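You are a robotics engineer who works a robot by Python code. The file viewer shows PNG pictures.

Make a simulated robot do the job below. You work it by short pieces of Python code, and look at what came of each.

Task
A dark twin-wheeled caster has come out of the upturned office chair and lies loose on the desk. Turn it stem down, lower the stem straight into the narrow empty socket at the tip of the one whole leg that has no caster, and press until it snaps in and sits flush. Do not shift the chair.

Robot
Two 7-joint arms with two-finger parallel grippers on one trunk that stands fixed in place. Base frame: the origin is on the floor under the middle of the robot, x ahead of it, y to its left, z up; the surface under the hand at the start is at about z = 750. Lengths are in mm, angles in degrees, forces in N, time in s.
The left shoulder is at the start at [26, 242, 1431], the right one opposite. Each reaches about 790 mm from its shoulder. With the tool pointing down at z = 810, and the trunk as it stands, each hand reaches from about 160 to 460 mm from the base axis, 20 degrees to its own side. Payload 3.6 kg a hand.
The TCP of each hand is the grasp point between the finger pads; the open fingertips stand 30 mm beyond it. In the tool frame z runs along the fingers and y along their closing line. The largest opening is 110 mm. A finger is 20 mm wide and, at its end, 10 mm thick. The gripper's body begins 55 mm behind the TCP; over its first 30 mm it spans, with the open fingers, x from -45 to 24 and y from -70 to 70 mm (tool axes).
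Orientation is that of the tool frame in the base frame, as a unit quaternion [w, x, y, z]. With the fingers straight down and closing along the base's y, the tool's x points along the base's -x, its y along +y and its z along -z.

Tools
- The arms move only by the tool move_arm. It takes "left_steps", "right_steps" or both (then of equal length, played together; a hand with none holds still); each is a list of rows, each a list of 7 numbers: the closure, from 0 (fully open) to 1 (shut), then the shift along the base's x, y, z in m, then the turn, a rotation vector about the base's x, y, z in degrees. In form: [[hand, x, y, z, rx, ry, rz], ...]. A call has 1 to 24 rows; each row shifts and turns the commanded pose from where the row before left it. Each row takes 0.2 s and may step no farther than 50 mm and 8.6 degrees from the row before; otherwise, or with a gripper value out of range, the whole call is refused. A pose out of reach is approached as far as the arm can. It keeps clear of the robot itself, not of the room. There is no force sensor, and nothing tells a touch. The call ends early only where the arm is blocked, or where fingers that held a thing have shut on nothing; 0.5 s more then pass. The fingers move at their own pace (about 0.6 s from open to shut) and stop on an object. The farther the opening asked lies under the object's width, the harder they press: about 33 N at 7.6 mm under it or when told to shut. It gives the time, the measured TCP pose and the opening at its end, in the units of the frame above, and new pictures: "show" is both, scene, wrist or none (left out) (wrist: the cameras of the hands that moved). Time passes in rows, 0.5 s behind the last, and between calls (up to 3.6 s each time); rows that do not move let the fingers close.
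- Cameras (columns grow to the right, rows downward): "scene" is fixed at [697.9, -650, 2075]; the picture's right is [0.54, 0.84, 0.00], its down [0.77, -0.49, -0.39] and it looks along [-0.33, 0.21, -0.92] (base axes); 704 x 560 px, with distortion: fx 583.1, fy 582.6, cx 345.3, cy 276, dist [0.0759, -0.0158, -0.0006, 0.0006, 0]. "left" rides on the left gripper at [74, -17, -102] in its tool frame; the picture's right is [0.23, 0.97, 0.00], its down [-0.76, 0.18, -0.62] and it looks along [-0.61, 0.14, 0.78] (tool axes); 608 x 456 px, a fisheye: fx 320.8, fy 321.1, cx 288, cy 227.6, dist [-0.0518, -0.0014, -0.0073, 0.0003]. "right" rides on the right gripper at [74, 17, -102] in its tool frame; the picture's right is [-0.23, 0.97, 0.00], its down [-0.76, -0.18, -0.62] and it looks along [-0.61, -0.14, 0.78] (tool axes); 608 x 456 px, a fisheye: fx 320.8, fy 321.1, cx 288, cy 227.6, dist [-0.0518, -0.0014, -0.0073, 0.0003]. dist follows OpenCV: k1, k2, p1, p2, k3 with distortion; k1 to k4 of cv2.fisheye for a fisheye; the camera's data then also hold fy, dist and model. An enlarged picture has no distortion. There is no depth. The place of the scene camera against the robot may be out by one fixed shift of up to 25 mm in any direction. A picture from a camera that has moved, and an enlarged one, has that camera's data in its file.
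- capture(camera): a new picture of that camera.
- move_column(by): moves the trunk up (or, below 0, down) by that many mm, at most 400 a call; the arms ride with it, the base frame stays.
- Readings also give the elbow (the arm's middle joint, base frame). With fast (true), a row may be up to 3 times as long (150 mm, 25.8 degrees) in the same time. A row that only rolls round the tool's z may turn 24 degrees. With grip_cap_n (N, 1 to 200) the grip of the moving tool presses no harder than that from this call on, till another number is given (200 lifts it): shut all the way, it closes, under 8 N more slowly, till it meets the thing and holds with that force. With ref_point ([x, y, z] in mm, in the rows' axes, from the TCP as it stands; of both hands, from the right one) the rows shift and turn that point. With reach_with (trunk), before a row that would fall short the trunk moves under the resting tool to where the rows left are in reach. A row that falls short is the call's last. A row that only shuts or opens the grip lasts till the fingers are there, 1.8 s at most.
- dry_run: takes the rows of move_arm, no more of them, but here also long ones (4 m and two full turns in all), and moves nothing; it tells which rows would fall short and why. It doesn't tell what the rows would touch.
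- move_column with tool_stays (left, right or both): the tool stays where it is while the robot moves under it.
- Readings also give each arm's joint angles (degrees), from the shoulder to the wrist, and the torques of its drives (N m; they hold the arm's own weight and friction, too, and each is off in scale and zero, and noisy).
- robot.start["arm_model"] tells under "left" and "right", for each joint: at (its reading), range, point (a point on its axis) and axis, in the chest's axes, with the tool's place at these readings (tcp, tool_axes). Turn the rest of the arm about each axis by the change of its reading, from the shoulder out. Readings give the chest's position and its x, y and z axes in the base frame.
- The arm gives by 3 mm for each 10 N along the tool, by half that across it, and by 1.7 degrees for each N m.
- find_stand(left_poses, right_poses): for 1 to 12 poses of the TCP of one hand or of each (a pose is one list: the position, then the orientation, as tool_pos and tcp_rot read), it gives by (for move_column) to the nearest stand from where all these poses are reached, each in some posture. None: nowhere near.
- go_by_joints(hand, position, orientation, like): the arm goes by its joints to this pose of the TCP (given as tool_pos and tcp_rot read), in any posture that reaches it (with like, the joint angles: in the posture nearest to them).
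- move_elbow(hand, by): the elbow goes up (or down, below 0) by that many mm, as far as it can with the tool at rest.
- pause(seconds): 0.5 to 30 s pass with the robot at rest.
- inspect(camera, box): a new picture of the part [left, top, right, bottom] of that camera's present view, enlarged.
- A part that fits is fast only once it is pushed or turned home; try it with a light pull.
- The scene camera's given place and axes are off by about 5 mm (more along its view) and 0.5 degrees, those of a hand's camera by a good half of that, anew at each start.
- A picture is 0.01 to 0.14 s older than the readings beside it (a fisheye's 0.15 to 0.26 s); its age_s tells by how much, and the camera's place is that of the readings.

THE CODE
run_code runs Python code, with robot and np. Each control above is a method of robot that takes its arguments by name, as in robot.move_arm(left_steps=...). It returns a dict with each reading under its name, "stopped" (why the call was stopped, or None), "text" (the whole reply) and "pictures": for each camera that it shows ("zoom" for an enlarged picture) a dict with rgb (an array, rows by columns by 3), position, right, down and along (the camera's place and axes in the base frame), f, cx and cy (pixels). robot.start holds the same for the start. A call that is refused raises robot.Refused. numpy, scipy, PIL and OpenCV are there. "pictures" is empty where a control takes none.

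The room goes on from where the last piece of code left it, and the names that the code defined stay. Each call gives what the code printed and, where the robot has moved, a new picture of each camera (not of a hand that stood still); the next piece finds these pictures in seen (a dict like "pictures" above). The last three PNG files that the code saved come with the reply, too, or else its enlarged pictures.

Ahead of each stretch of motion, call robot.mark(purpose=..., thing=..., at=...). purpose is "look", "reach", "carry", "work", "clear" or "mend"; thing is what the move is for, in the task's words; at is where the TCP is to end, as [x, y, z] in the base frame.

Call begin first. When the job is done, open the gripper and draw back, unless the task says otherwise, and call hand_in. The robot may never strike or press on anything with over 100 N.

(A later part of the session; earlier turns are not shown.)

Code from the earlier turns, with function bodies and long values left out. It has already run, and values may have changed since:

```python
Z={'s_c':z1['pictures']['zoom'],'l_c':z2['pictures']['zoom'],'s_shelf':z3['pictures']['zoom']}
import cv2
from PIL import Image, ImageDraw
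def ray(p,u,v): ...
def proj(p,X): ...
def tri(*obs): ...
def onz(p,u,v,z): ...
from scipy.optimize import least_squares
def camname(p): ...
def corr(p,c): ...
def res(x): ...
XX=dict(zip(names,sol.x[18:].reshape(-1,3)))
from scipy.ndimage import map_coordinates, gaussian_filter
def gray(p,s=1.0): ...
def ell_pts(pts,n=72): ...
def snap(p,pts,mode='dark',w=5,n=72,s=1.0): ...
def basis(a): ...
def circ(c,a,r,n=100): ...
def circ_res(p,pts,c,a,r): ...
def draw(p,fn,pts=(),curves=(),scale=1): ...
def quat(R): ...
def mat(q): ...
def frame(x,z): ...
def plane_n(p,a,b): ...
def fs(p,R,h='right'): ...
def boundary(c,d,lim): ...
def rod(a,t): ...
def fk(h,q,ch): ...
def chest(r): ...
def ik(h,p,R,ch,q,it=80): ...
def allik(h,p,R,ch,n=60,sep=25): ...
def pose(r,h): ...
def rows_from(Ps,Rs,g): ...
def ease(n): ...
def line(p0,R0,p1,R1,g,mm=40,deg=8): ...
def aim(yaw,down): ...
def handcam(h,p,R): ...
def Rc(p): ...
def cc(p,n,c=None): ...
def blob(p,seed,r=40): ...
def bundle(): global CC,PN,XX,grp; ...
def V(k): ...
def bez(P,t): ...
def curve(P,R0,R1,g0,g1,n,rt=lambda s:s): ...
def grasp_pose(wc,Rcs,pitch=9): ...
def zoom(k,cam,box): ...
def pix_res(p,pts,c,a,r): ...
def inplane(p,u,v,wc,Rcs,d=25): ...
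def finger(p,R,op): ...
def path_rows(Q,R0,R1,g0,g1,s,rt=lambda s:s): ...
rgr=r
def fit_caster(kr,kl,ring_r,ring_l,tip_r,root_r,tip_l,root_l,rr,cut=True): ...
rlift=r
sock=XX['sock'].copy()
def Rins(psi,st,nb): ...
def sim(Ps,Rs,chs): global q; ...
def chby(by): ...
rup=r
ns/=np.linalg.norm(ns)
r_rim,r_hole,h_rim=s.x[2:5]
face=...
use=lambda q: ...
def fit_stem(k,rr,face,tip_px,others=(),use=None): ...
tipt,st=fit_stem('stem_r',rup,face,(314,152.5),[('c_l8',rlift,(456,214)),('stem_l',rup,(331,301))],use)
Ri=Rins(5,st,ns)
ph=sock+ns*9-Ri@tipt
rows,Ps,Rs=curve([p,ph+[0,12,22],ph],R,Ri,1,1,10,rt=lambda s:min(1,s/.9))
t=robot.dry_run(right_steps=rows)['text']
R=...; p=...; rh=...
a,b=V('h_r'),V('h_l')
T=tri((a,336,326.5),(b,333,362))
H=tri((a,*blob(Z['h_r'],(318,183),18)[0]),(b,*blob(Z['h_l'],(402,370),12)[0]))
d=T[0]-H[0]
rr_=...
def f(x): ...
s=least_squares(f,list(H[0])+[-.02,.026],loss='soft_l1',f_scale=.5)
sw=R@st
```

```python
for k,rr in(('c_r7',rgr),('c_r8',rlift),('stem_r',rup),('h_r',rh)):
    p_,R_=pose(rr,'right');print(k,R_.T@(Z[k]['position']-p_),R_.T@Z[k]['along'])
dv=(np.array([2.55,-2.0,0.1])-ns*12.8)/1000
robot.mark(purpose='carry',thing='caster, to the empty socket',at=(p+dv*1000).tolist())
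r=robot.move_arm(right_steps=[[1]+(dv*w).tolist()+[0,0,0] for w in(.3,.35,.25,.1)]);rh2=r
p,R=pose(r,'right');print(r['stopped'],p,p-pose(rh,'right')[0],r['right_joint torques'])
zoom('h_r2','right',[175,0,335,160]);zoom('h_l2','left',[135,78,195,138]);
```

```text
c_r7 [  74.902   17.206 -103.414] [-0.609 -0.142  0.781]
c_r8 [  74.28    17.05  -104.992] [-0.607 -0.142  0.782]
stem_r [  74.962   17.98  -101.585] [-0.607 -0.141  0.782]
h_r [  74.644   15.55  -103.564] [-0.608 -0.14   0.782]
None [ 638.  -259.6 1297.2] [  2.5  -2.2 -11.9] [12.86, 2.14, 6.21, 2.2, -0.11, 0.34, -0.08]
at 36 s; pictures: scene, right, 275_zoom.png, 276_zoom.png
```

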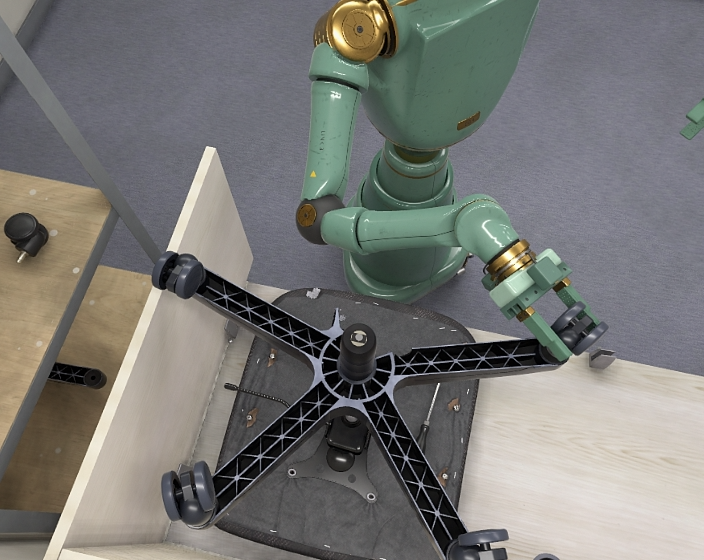

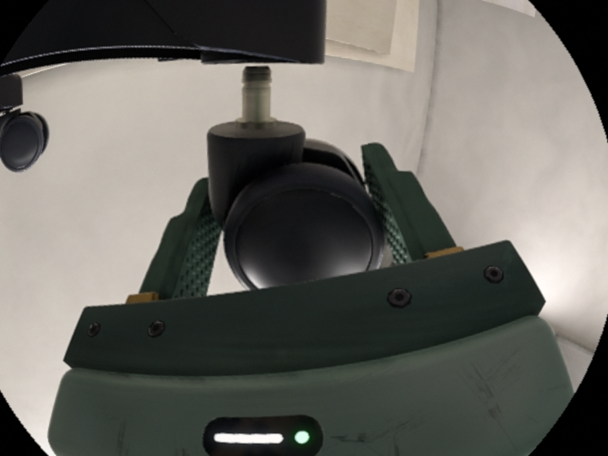

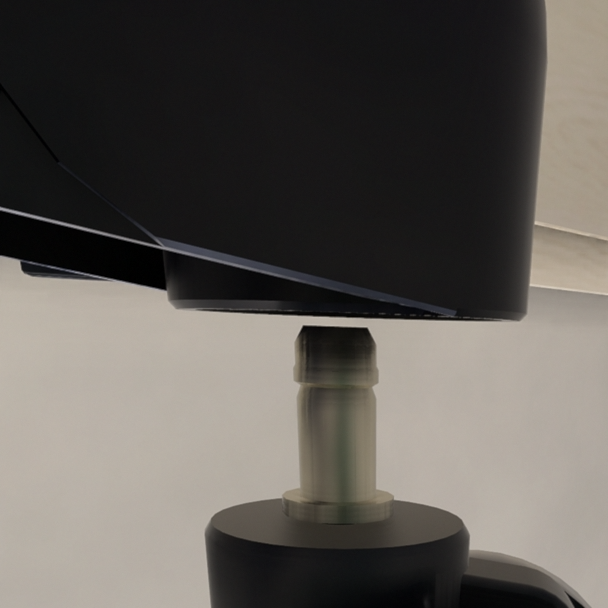

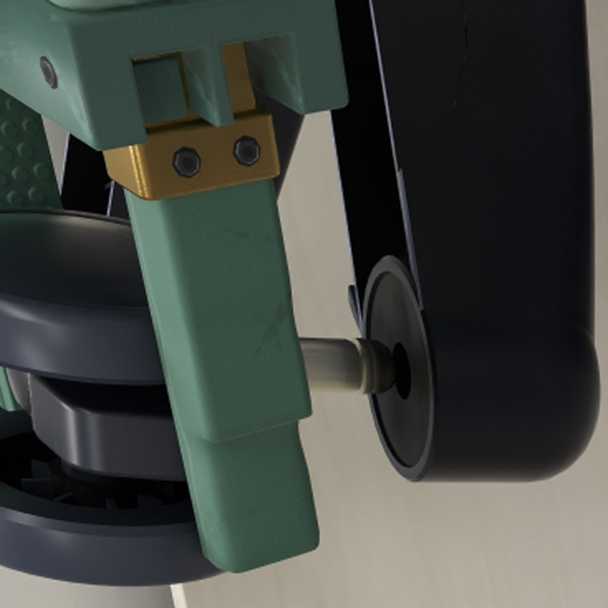

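```python
zoom('h_r3','right',[175,0,335,160]);zoom('h_l3','left',[152,92,196,136]);zoom('h_s3','scene',[525,328,585,376])
def gam(k,fn,g=.5,crop=None,sc=1):
    im=Image.fromarray((255*(Z[k]['rgb']/255.)**g).astype(np.uint8))
    if crop: im=im.crop(crop)
    im.resize((im.width*sc,im.height*sc),Image.LANCZOS).save(fn)
gam('h_r3','a.png');gam('h_l3','b.png');gam('h_s3','c.png')
print(Z['h_r2']['position'],Z['h_r3']['position'],Z['h_r']['position'],Z['h_r3']['f'],Z['h_r3']['cx'],Z['h_r3']['cy'])
```

```text
[ 526.8 -274.2 1235.9] [ 526.8 -274.2 1235.9] [ 523.2 -273.  1248.4] 810.5 422.2 782.0
at 36 s; pictures: a.png, b.png, c.png
```

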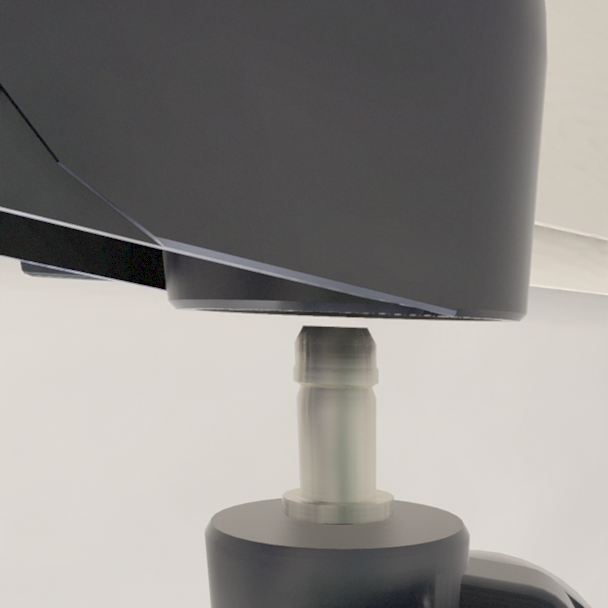

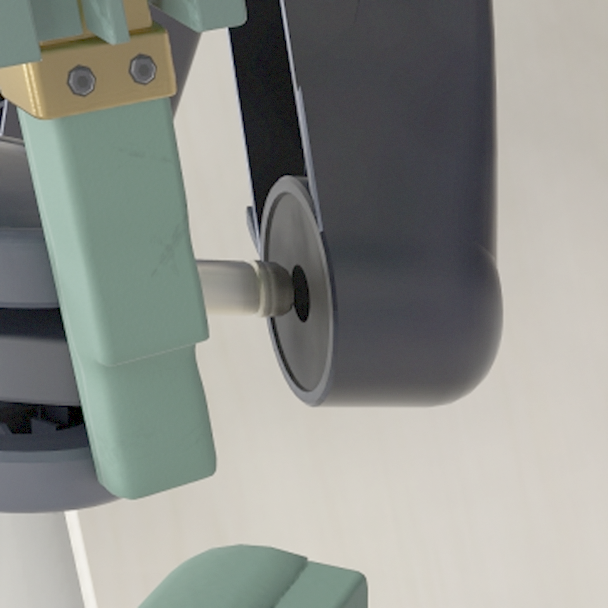

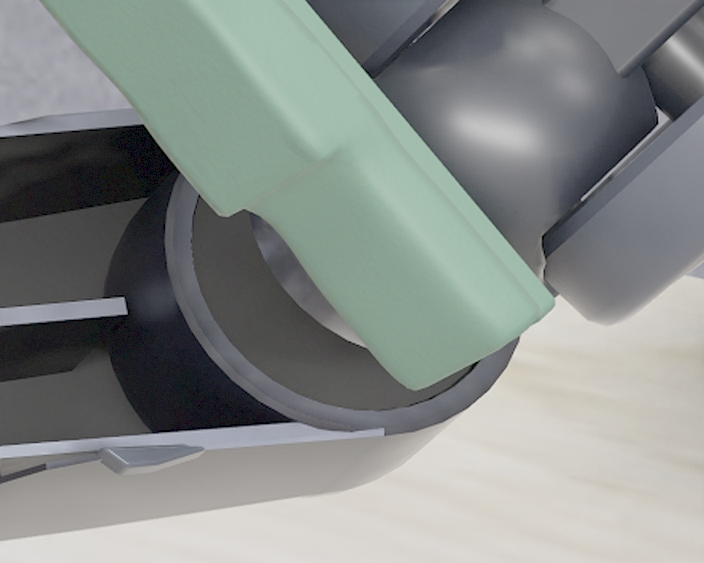

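```python
a,b=V('h_r3'),V('h_l3')
o,d1=ray(a,167,299);_,d2=ray(a,527.5,312);dm=(d1+d2)/np.linalg.norm(d1+d2);half=np.arccos(d1@d2)/2
uv=proj(a,o+dm*120)[0];print('axis px',uv,'R/dist',np.sin(half),'R at 121.6',np.sin(half)*121.6)
a0=V('h_r');o0,e1=ray(a0,124,168);_,e2=ray(a0,501.5,191);print('before',proj(a0,o0+(e1+e2)*60),np.sin(np.arccos(e1@e2)/2))
T=tri((a,336,326.5),(b,288,289.5));H=tri((a,uv[0],uv[1]),(b,301,293))
d=T[0]-H[0];print(T,H,d,'height',d@ns,'lateral',d-ns*(d@ns))
_,e1=ray(b,292,175);o,e2=ray(b,316,406.5);print('R from left',np.linalg.norm(H[0]-o)*np.sin(np.arccos(e1@e2)/2))
```

```text
axis px [350.422 305.647] R/dist 0.18701585801584708 R at 121.6 22.741128334727005
before [[317.664 179.797]] 0.18128711671425415
(array([ 651.2, -274. , 1242.2]), [0.9, 0.9]) (array([ 651. , -272.2, 1239.9]), [1.1, 1.1]) [ 0.2 -1.8  2.3] height 2.248347968243105 lateral [ 0.246 -1.858  0.053]
R from left 22.860502130605052
at 36 s; pictures: none, as the robot has not moved
```

```python
def step(ds,g=1,rot=None):
    rows=[[g]+(np.array(d,float)/1000).tolist()+([0,0,0] if rot is None else (np.array(rot)/len(ds)).tolist()) for d in ds]
    r=robot.move_arm(right_steps=rows);p,R=pose(r,'right')
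    print(r['stopped'],r['clock'],p,'dir',R@st,'open',r['right_opening'],r['right_joint torques']);return r
def look(tag):
    zoom('r'+tag,'right',[175,0,335,160]);zoom('l'+tag,'left',[152,92,196,136]);zoom('s'+tag,'scene',[525,328,585,376])
    gam('r'+tag,'a.png',.6);gam('l'+tag,'b.png',.6);gam('s'+tag,'c.png',.6)
p,R=pose(rh2,'right')
robot.mark(purpose='carry',thing='caster stem, into the empty socket',at=(p+[0,1.6,0]-ns*3.7).tolist())
r=step([np.array([0,1.1,0])-ns*.4,np.array([0,.5,0])-ns*.7,-ns*1.3,-ns*1.3]);look('4')
```

```text
None 37.5 [ 635.3 -256.8 1296.4] dir [ 0.03  -0.033 -0.999] open 66.6 [7.99, 2.95, 3.14, 0.69, 0.88, -0.38, 0.13]
at 38 s; pictures: scene, a.png, b.png, c.png
```

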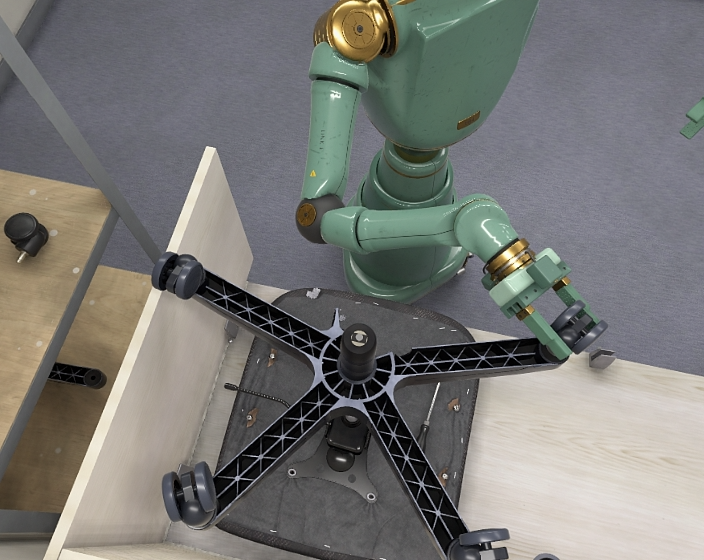

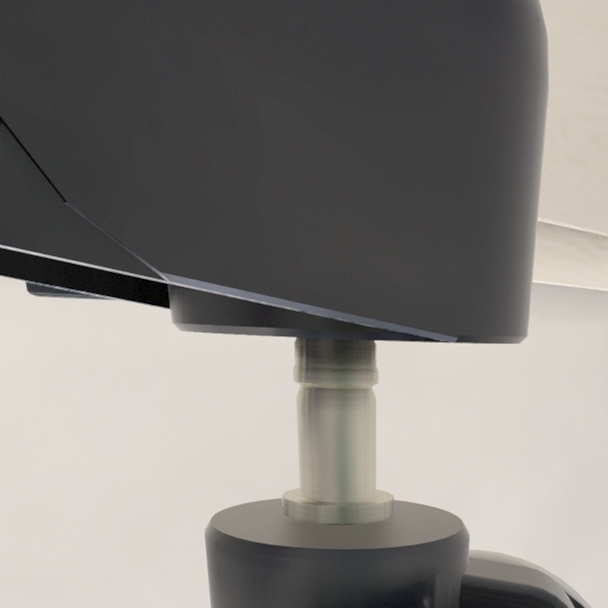

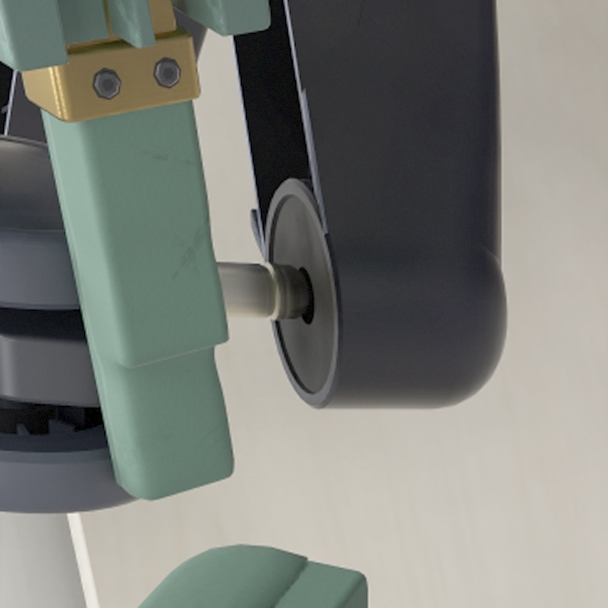

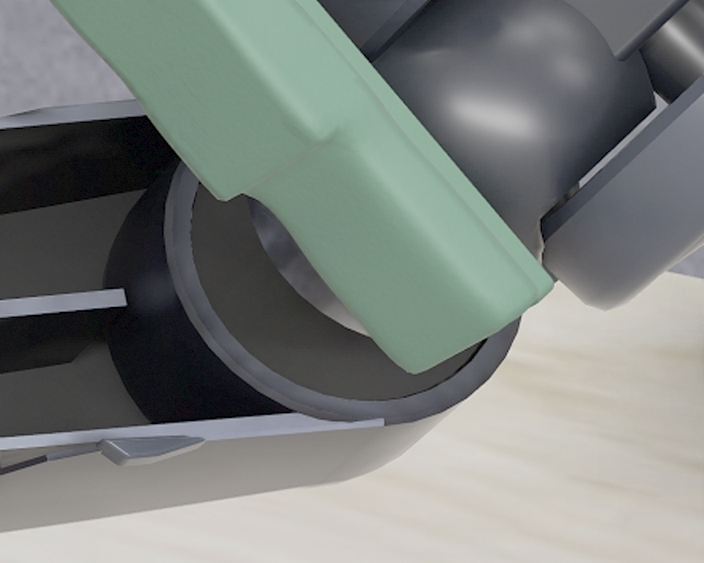

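```python
r4=r;p,R=pose(r,'right')
robot.mark(purpose='carry',thing='caster stem, into the empty socket',at=(p+[.9,1.6,0]).tolist())
r=step([[.45,.8,0],[.45,.8,0]]);r5=r;look('5')
```

```text
None 38.1 [ 636.3 -258.  1295.5] dir [ 0.031 -0.034 -0.999] open 66.6 [8.65, 1.64, 2.78, 0.54, 0.9, -0.24, 0.17]
at 38 s; pictures: scene, a.png, b.png, c.png
```

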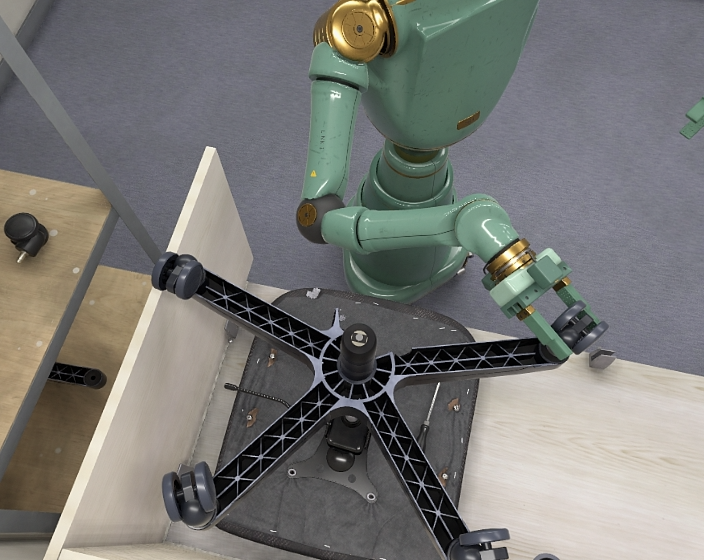

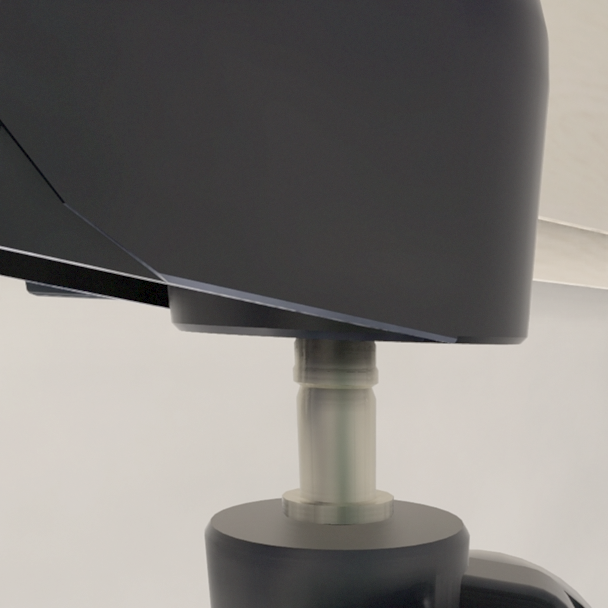

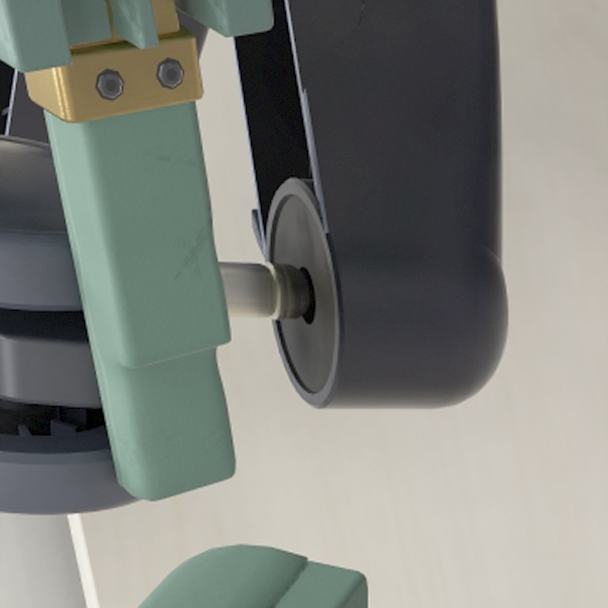

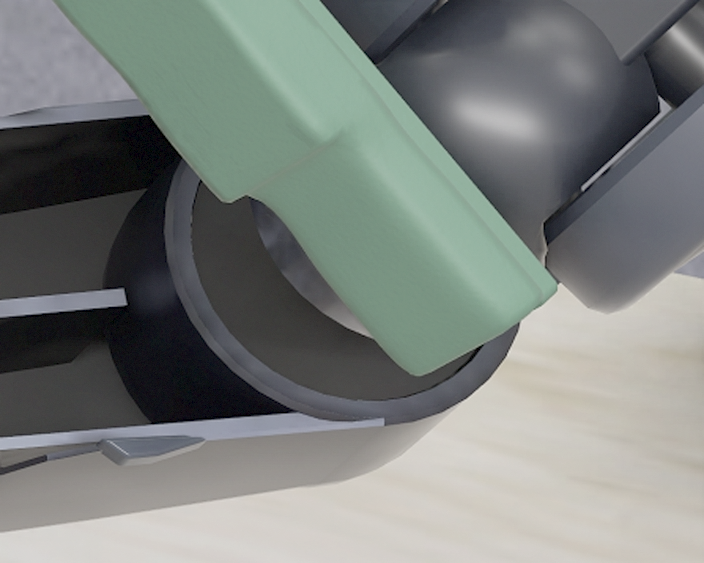

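```python
p,R=pose(r,'right')
robot.mark(purpose='mend',thing='caster stem, centre it over the socket',at=(p+[-1.4,-.4,2.4]).tolist())
r=step([[-.6,-.1,1.4],[-.8,-.3,1.0]]);r6=r;look('6')
```

```text
None 38.6 [ 636.1 -258.  1295.7] dir [ 0.028 -0.034 -0.999] open 66.6 [10.07, 3.08, 4.54, 1.66, 0.55, -0.05, 0.06]
at 39 s; pictures: scene, a.png, b.png, c.png
```

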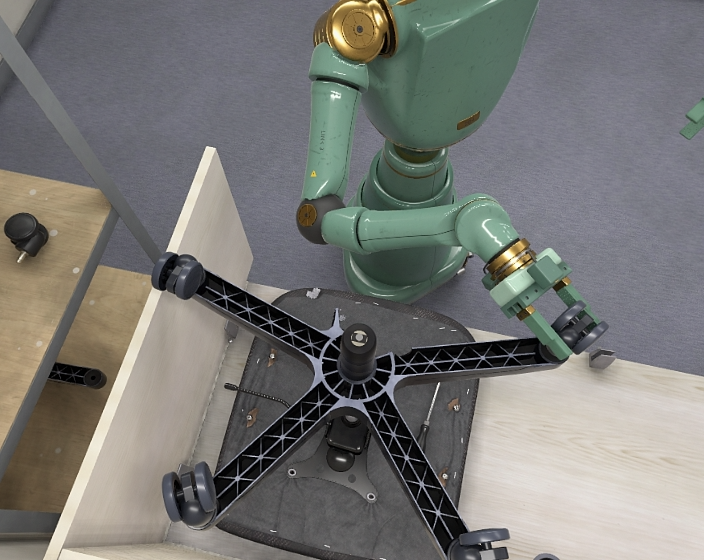

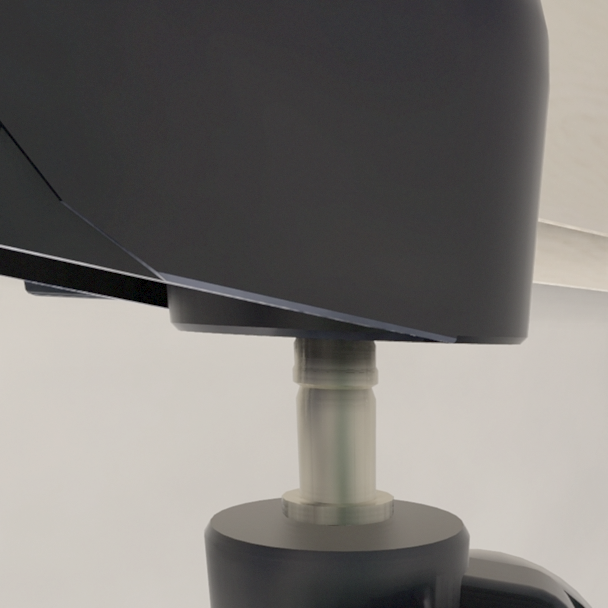

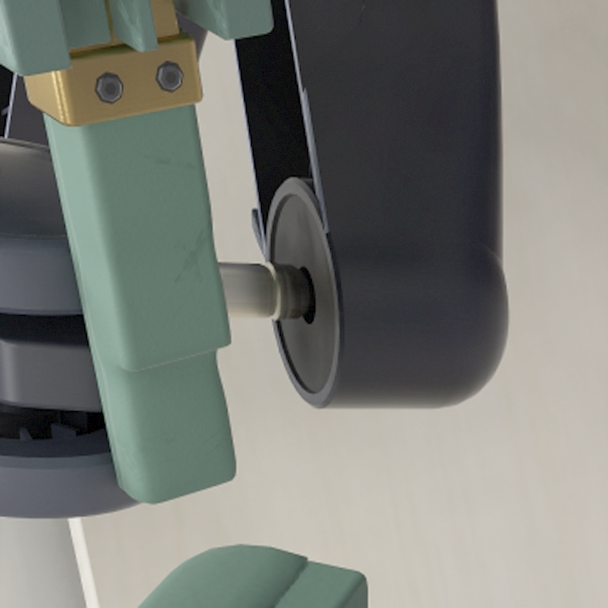

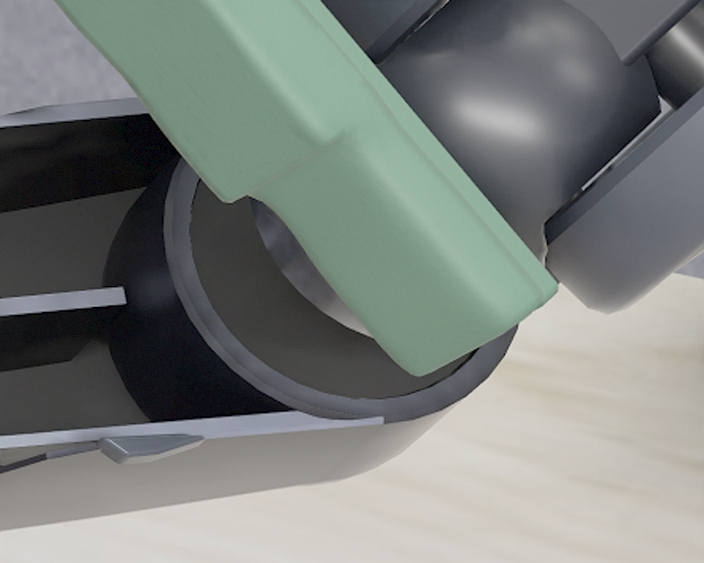

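```python
p,R=pose(r,'right')
robot.mark(purpose='mend',thing='caster stem, centre it over the socket',at=(p+[0,0,2.5]).tolist())
r=step([[0,0,1.5],[0,0,1.0],[0,0,0]]);r7=r;look('7');print(r['text'])
```

```text
None 39.3 [ 637.3 -258.1 1296.9] dir [ 0.019 -0.033 -0.999] open 66.6 [13.89, 1.83, 6.08, 2.4, -0.03, 0.52, 0.02]
clock: 39.3
left_tool_pos: [481.3, 133.9, 1325.2]
left_tcp_rot: [0.032, -0.063, 0.884, -0.463]
left_opening: 110.0
left_joint angles: [80.8, 47.2, -52.3, 98.4, -90.0, 85.6, -146.4]
left_joint torques: [15.15, 0.2, 7.36, -0.37, 0.48, -0.55, -0.07]
left_elbow: [265.9, 453.9, 1292.8]
right_tool_pos: [637.3, -258.1, 1296.9]
right_tcp_rot: [0.652, -0.14, 0.742, -0.07]
right_opening: 66.6
right_joint angles: [54.1, 39.9, -35.3, 105.1, 31.7, -63.4, 42.5]
right_joint torques: [13.89, 1.83, 6.08, 2.4, -0.03, 0.52, 0.02]
right_elbow: [247.5, -428.5, 1187.4]
right joints allow a turn about the tool's z of: [200.0, -300.0]
trunk travel left (down, up): [-439.0, 324.0]
chest position: [19.3, -0.2, 1325.9]
chest axes: [[0.9986, 0.0, -0.0522], [0.0, 1.0, 0.0001], [0.0522, -0.0001, 0.9986]]
at 39 s; pictures: scene, a.png, b.png, c.png
```

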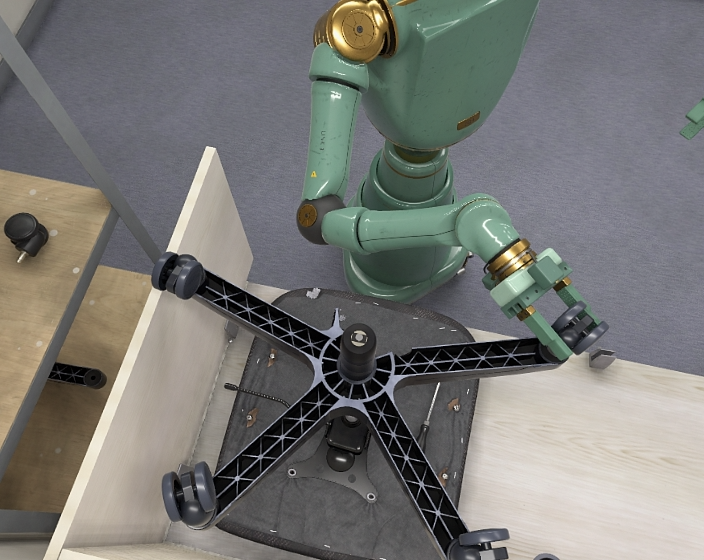

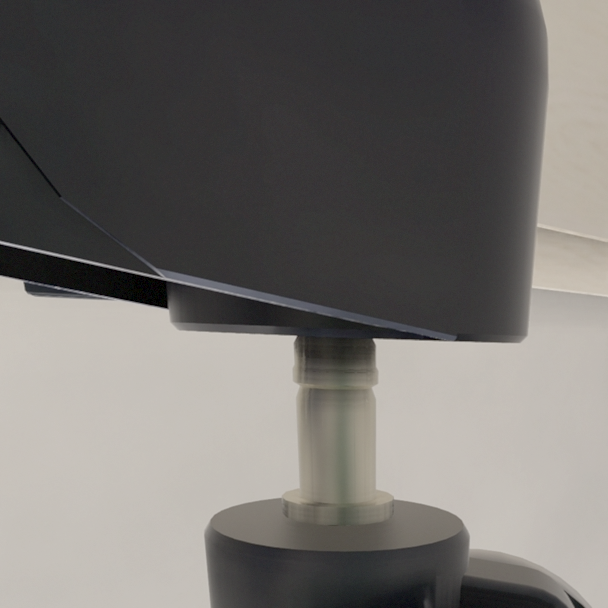

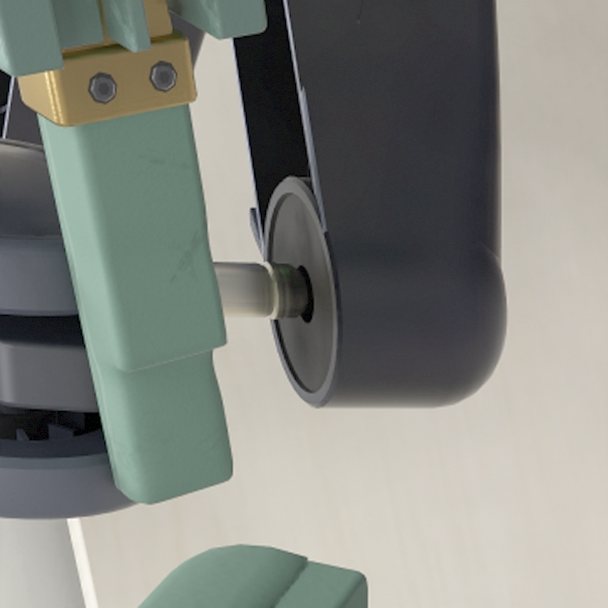

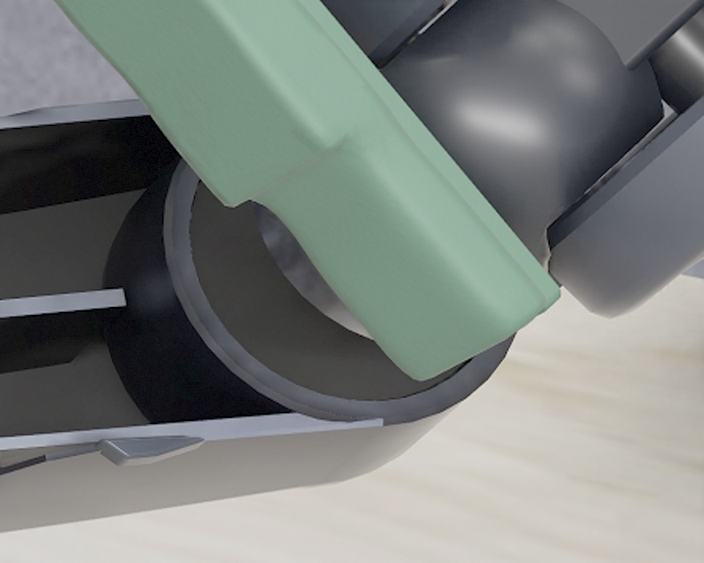

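```python
p,R=pose(r,'right')
robot.mark(purpose='mend',thing='caster stem, centre it over the socket',at=(p+[-.4,1.8,.9]).tolist())
r=step([[-.1,.5,.8],[-.3,1.3,.1],[0,0,0]]);r8=r;look('8')
```

```text
None 40.0 [ 635.8 -254.9 1296.5] dir [ 0.02  -0.029 -0.999] open 66.6 [13.57, 1.87, 6.14, 2.73, -0.11, 0.46, -0.02]
at 40 s; pictures: scene, a.png, b.png, c.png
```

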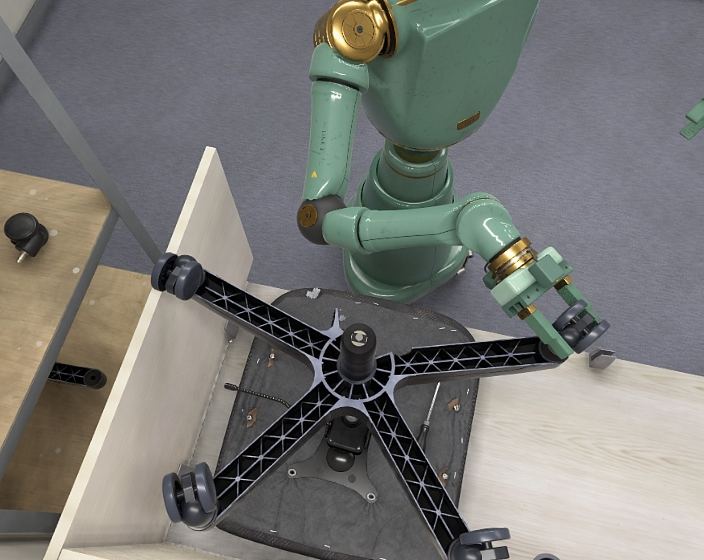

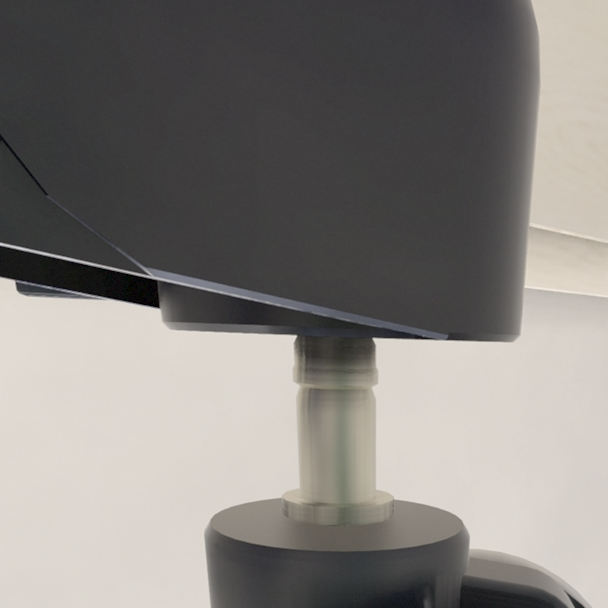

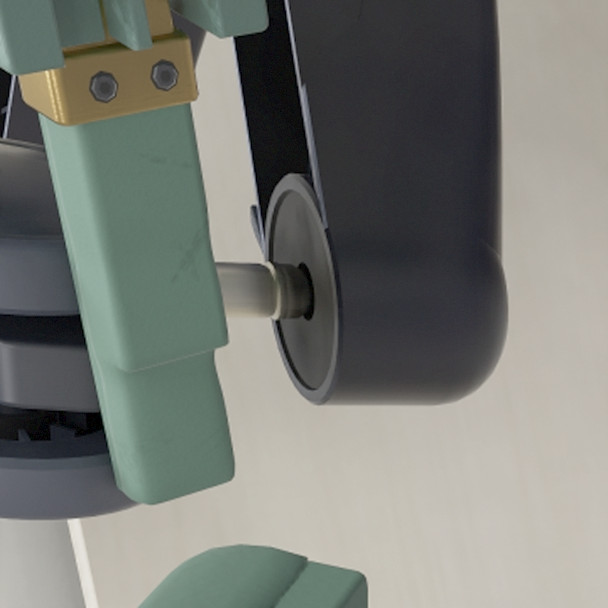

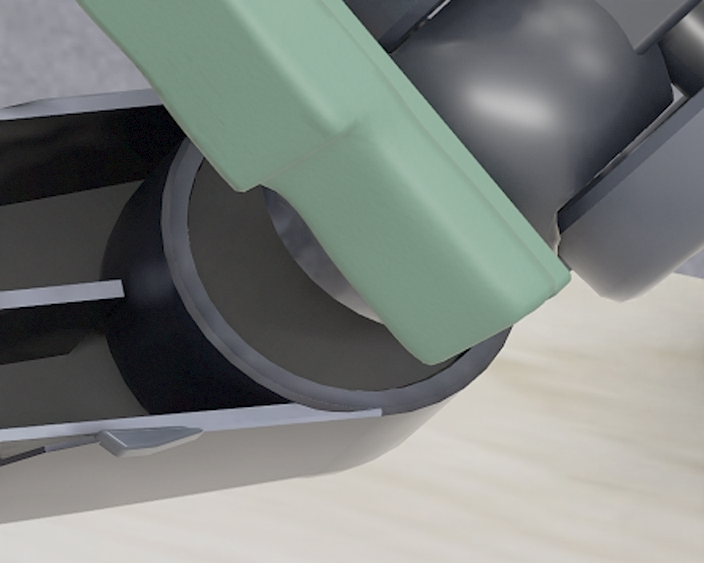

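```python
zoom('s8b','scene',[525,328,585,376])
def ribshift(k):
    t=gray(Z['sock_s'],.7)[285:335,70:150].astype(np.float32);m=cv2.matchTemplate(gray(Z[k],.7).astype(np.float32),t,cv2.TM_CCOEFF_NORMED)
    _,v,_,l=cv2.minMaxLoc(m);a=V('sock_s');z=XX['ribend'][2]
    return onz(a,125+l[0]-70,306+l[1]-285,z)-onz(a,125,306,z),round(v,2)
for k in('h_s3','s4','s5','s6','s7','s8','s8b'):print(k,ribshift(k))
if np.linalg.norm(ribshift('s8b')[0]-ribshift('s8')[0])<.35:
    p,R=pose(r,'right')
    robot.mark(purpose='carry',thing='caster stem, into the empty socket',at=(p+[-.6,.8,-3]).tolist())
    r=step([[-.4,.6,0],[-.2,.2,-.5],-ns*1.2,-ns*1.3,[0,0,0]]);r9=r;look('9');print(ribshift('s9'))
else: look('9')
```

```text
h_s3 (array([0., 0., 0.]), 1.0)
s4 (array([-0.9,  0.6,  0. ]), 0.99)
s5 (array([-0.9,  0.7,  0. ]), 0.99)
s6 (array([-1.1,  0.7,  0. ]), 1.0)
s7 (array([-0.9,  0.6,  0. ]), 0.99)
s8 (array([-1.9,  1.1,  0. ]), 1.0)
s8b (array([-1.9,  1.1,  0. ]), 1.0)
None 41.1 [ 635.9 -255.2 1296.6] dir [ 0.025 -0.031 -0.999] open 66.6 [11.22, 2.52, 4.66, 1.7, 0.35, 0.07, 0.04]
(array([-2.5,  1.4,  0. ]), 1.0)
at 41 s; pictures: scene, a.png, b.png, c.png
```

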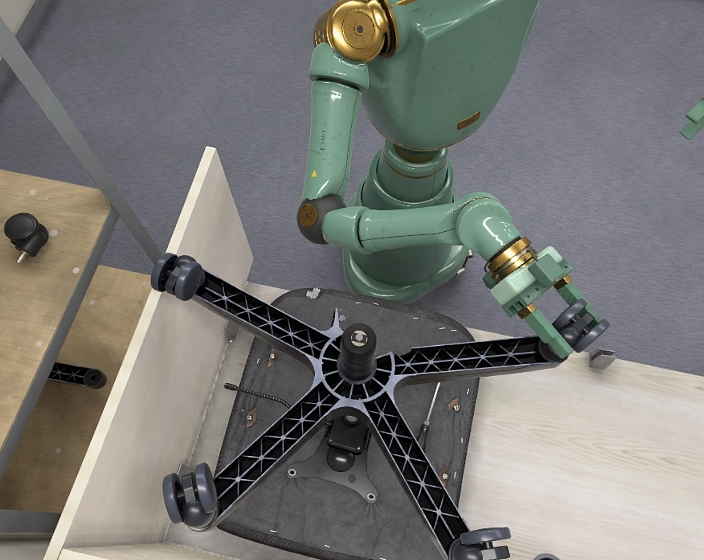

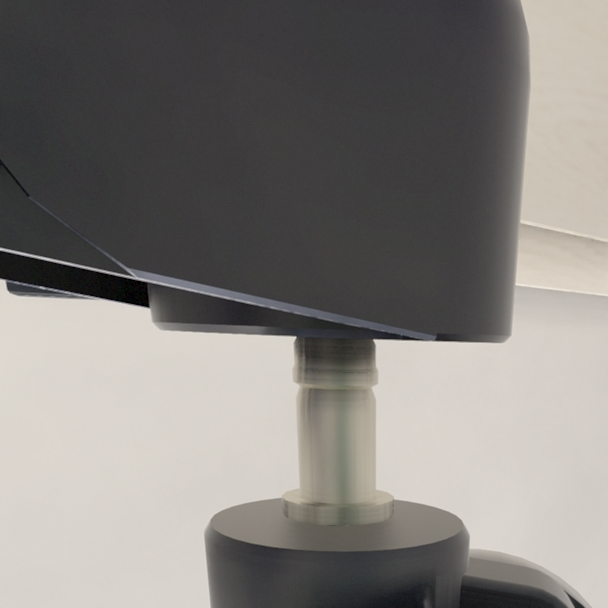

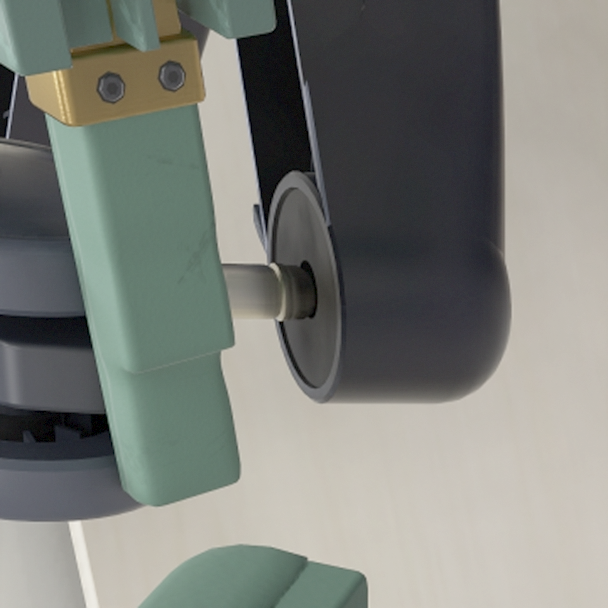

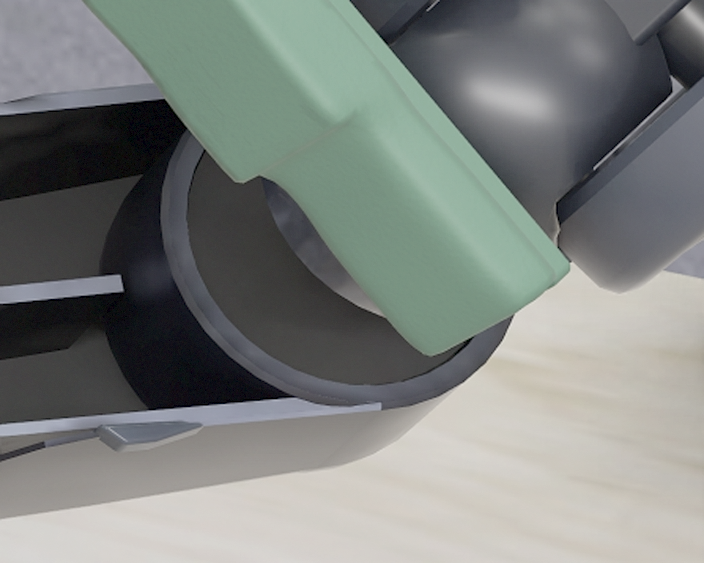

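```python
def edge(k,a,b,s=.8,sign=0):
    g=gray(Z[k],s);t=np.linspace(0,1,400);L=np.array(a,float)+np.outer(t,np.array(b,float)-np.array(a,float))
    v=np.gradient(map_coordinates(g,[L[:,1],L[:,0]],order=3));v=np.abs(v) if sign==0 else v*sign
    return L[np.argmax(v)]
def bis(c,p1,p2):
    o,d1=ray(c,*p1);_,d2=ray(c,*p2);return o,(d1+d2)/np.linalg.norm(d1+d2),np.sin(np.arccos(d1@d2)/2)
def az(c,uv):
    o,d=ray(c,*uv);u=np.array([1,0,0.]);u-=ns*(u@ns);u/=np.linalg.norm(u);return np.arctan2(d@np.cross(ns,u),d@u)
def right_meas(k,v0):
    c=V(k);A=np.mean([az(c,edge(k,(135,v),(190,v))) for v in(v0-6,v0-3,v0)]);B=np.mean([az(c,edge(k,(495,v),(545,v))) for v in(v0-4,v0+2,v0+8)])
    a=np.mean([az(c,edge(k,(288,v),(303,v),sign=-1)) for v in range(405,480,8)]);b=np.mean([az(c,edge(k,(372,v),(385,v),sign=1)) for v in range(405,480,8)])
    print(k,'lateral',((a+b)/2-(A+B)/2)*121.6,'R/d leg',np.sin((B-A)/2),'r/d stem',np.sin((b-a)/2))
right_meas('h_r3',298);right_meas('r7',319);right_meas('r8',318);right_meas('r9',319)
zoom('l9b','left',[164,98,192,126]);gam('l9b','a.png',.5)
zoom('l9c','left',[156,92,198,134]);gam('l9c','b.png',.45,(170,240,310,380),6)
```

```text
h_r3 lateral -1.9723293559576336 R/d leg 0.1859656798063558 r/d stem 0.04392349285956345
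r7 lateral -2.1486384488796775 R/d leg 0.1874149641521494 r/d stem 0.04415048320679371
r8 lateral -1.2092754156598697 R/d leg 0.1877199856863201 r/d stem 0.044131441192533434
r9 lateral 0.027773102005869087 R/d leg 0.18778798306430045 r/d stem 0.04416779708084535
at 41 s; pictures: a.png, b.png
```

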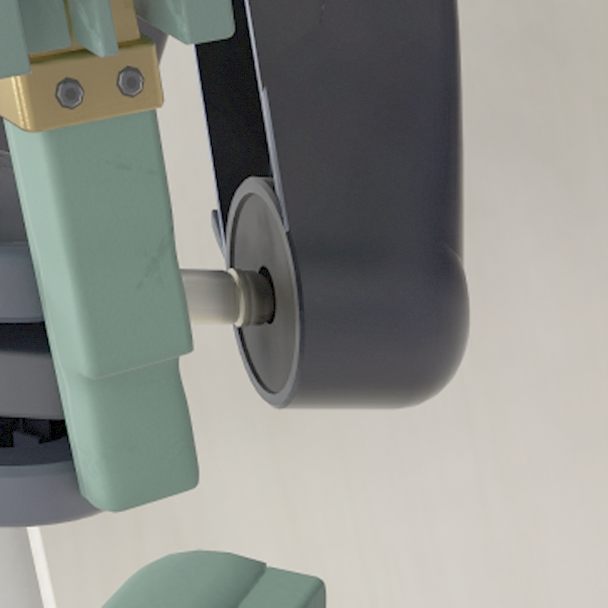

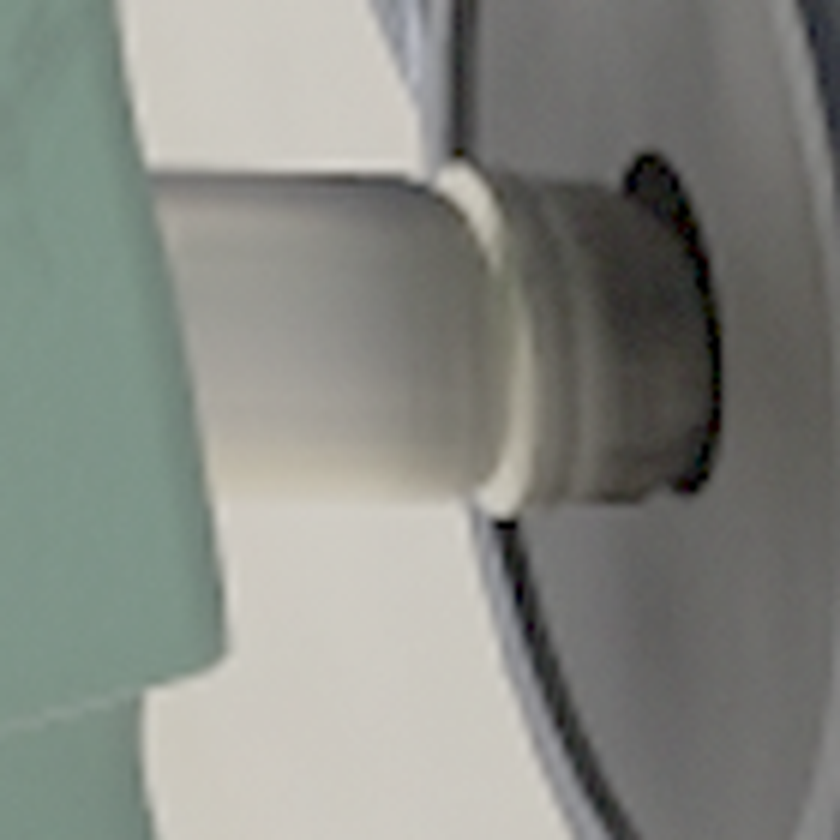

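```python
p,R=pose(r,'right')
robot.mark(purpose='mend',thing='caster stem, centre it over the socket',at=(p+[-.8,0,1.5]).tolist())
r=step([[-.2,-.3,2.5],[-.3,-.3,2.3],[-.8,0,.4],[0,0,0],[0,0,0],[0,0,0]]);r10=r;look('10');print(ribshift('s10'))
gam('l10','b.png',.45,(200,220,340,360),6)
```

```text
None 42.4 [ 635.5 -254.9 1299.1] dir [ 0.019 -0.027 -0.999] open 66.6 [14.95, 2.59, 7.34, 3.12, -0.51, 0.56, -0.1]
(array([-1.1,  0.6,  0. ]), 0.99)
at 42 s; pictures: scene, a.png, c.png, b.png
```

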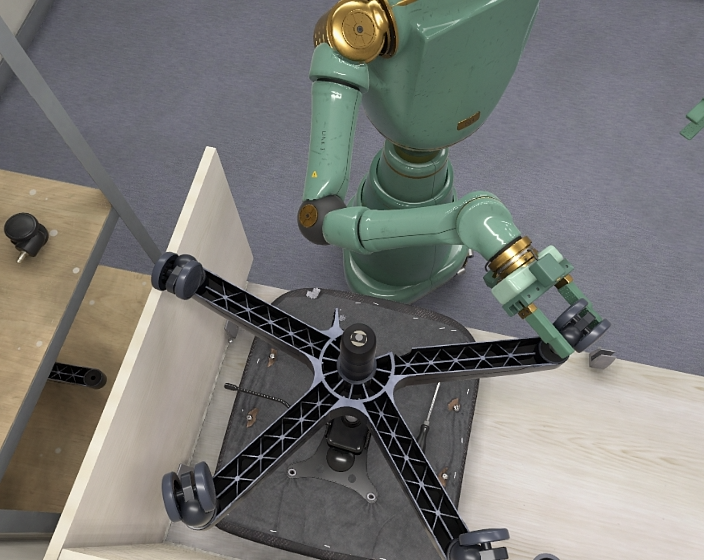

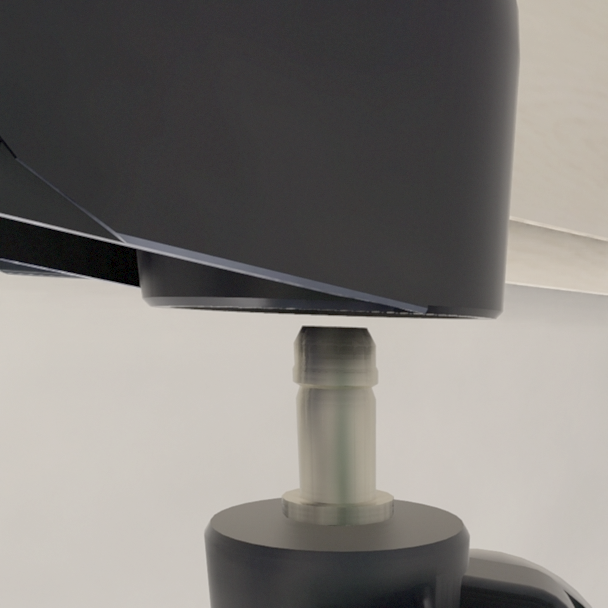

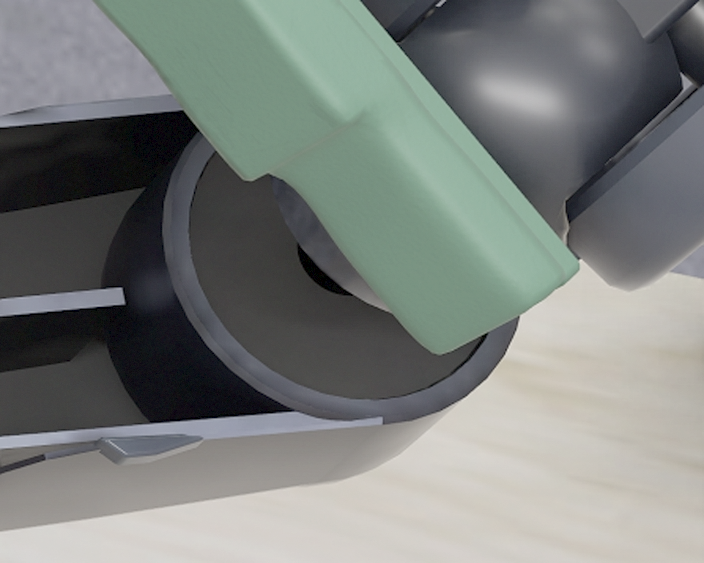

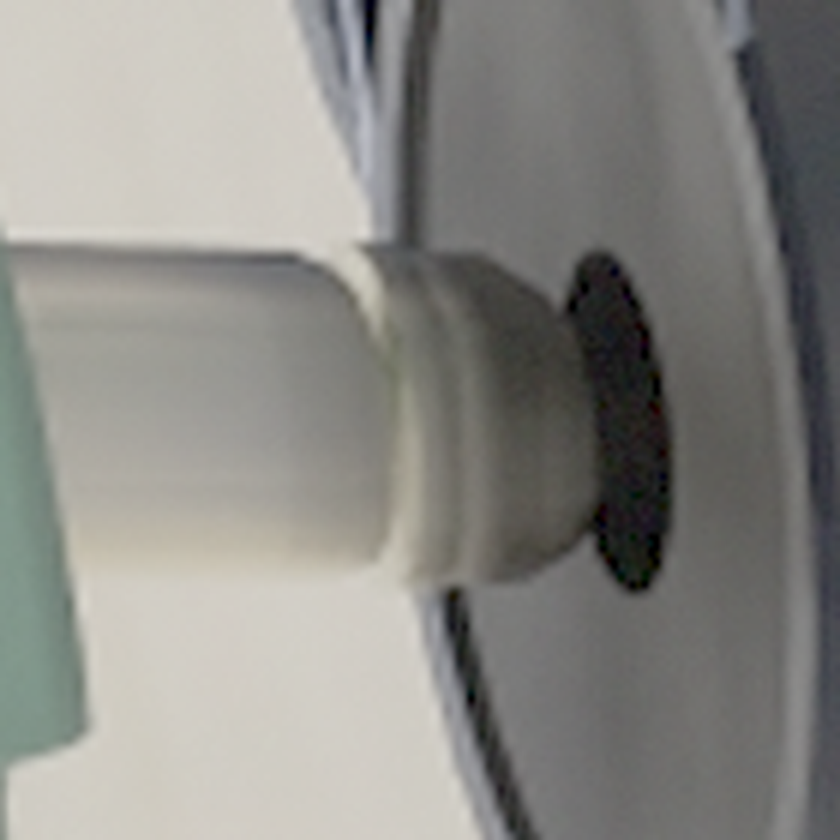

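```python
def right_meas(k,v0):
    c=V(k);A=np.mean([az(c,edge(k,(120,v),(190,v),sign=1)) for v in(v0-6,v0-3,v0)]);B=np.mean([az(c,edge(k,(480,v),(545,v))) for v in(v0-4,v0+2,v0+8)])
    A=np.mean([az(c,edge(k,(120,v),(190,v),sign=-1)) for v in(v0-4,v0-2,v0)])
    a=np.mean([az(c,edge(k,(288,v),(303,v),sign=-1)) for v in range(405,480,8)]);b=np.mean([az(c,edge(k,(372,v),(385,v),sign=1)) for v in range(405,480,8)])
    print(k,'lateral',((a+b)/2-(A+B)/2)*121.6,'R/d leg',np.sin((B-A)/2),'depth off',121.6*(1-.18663/np.sin((B-A)/2)))
right_meas('r10',295)
r=robot.pause(seconds=1.0);look('11');print(ribshift('s11'));right_meas('r11',295);gam('l11','b.png',.45,(200,220,340,360),6)
```

```text
r10 lateral 1.0722360773485633 R/d leg 0.1855889418659328 depth off -0.6821132112171796
(array([-1.1,  0.6,  0. ]), 0.99)
r11 lateral 1.06157117094978 R/d leg 0.1855836503252757 depth off -0.6855998371810301
at 43 s; pictures: scene, a.png, c.png, b.png
```

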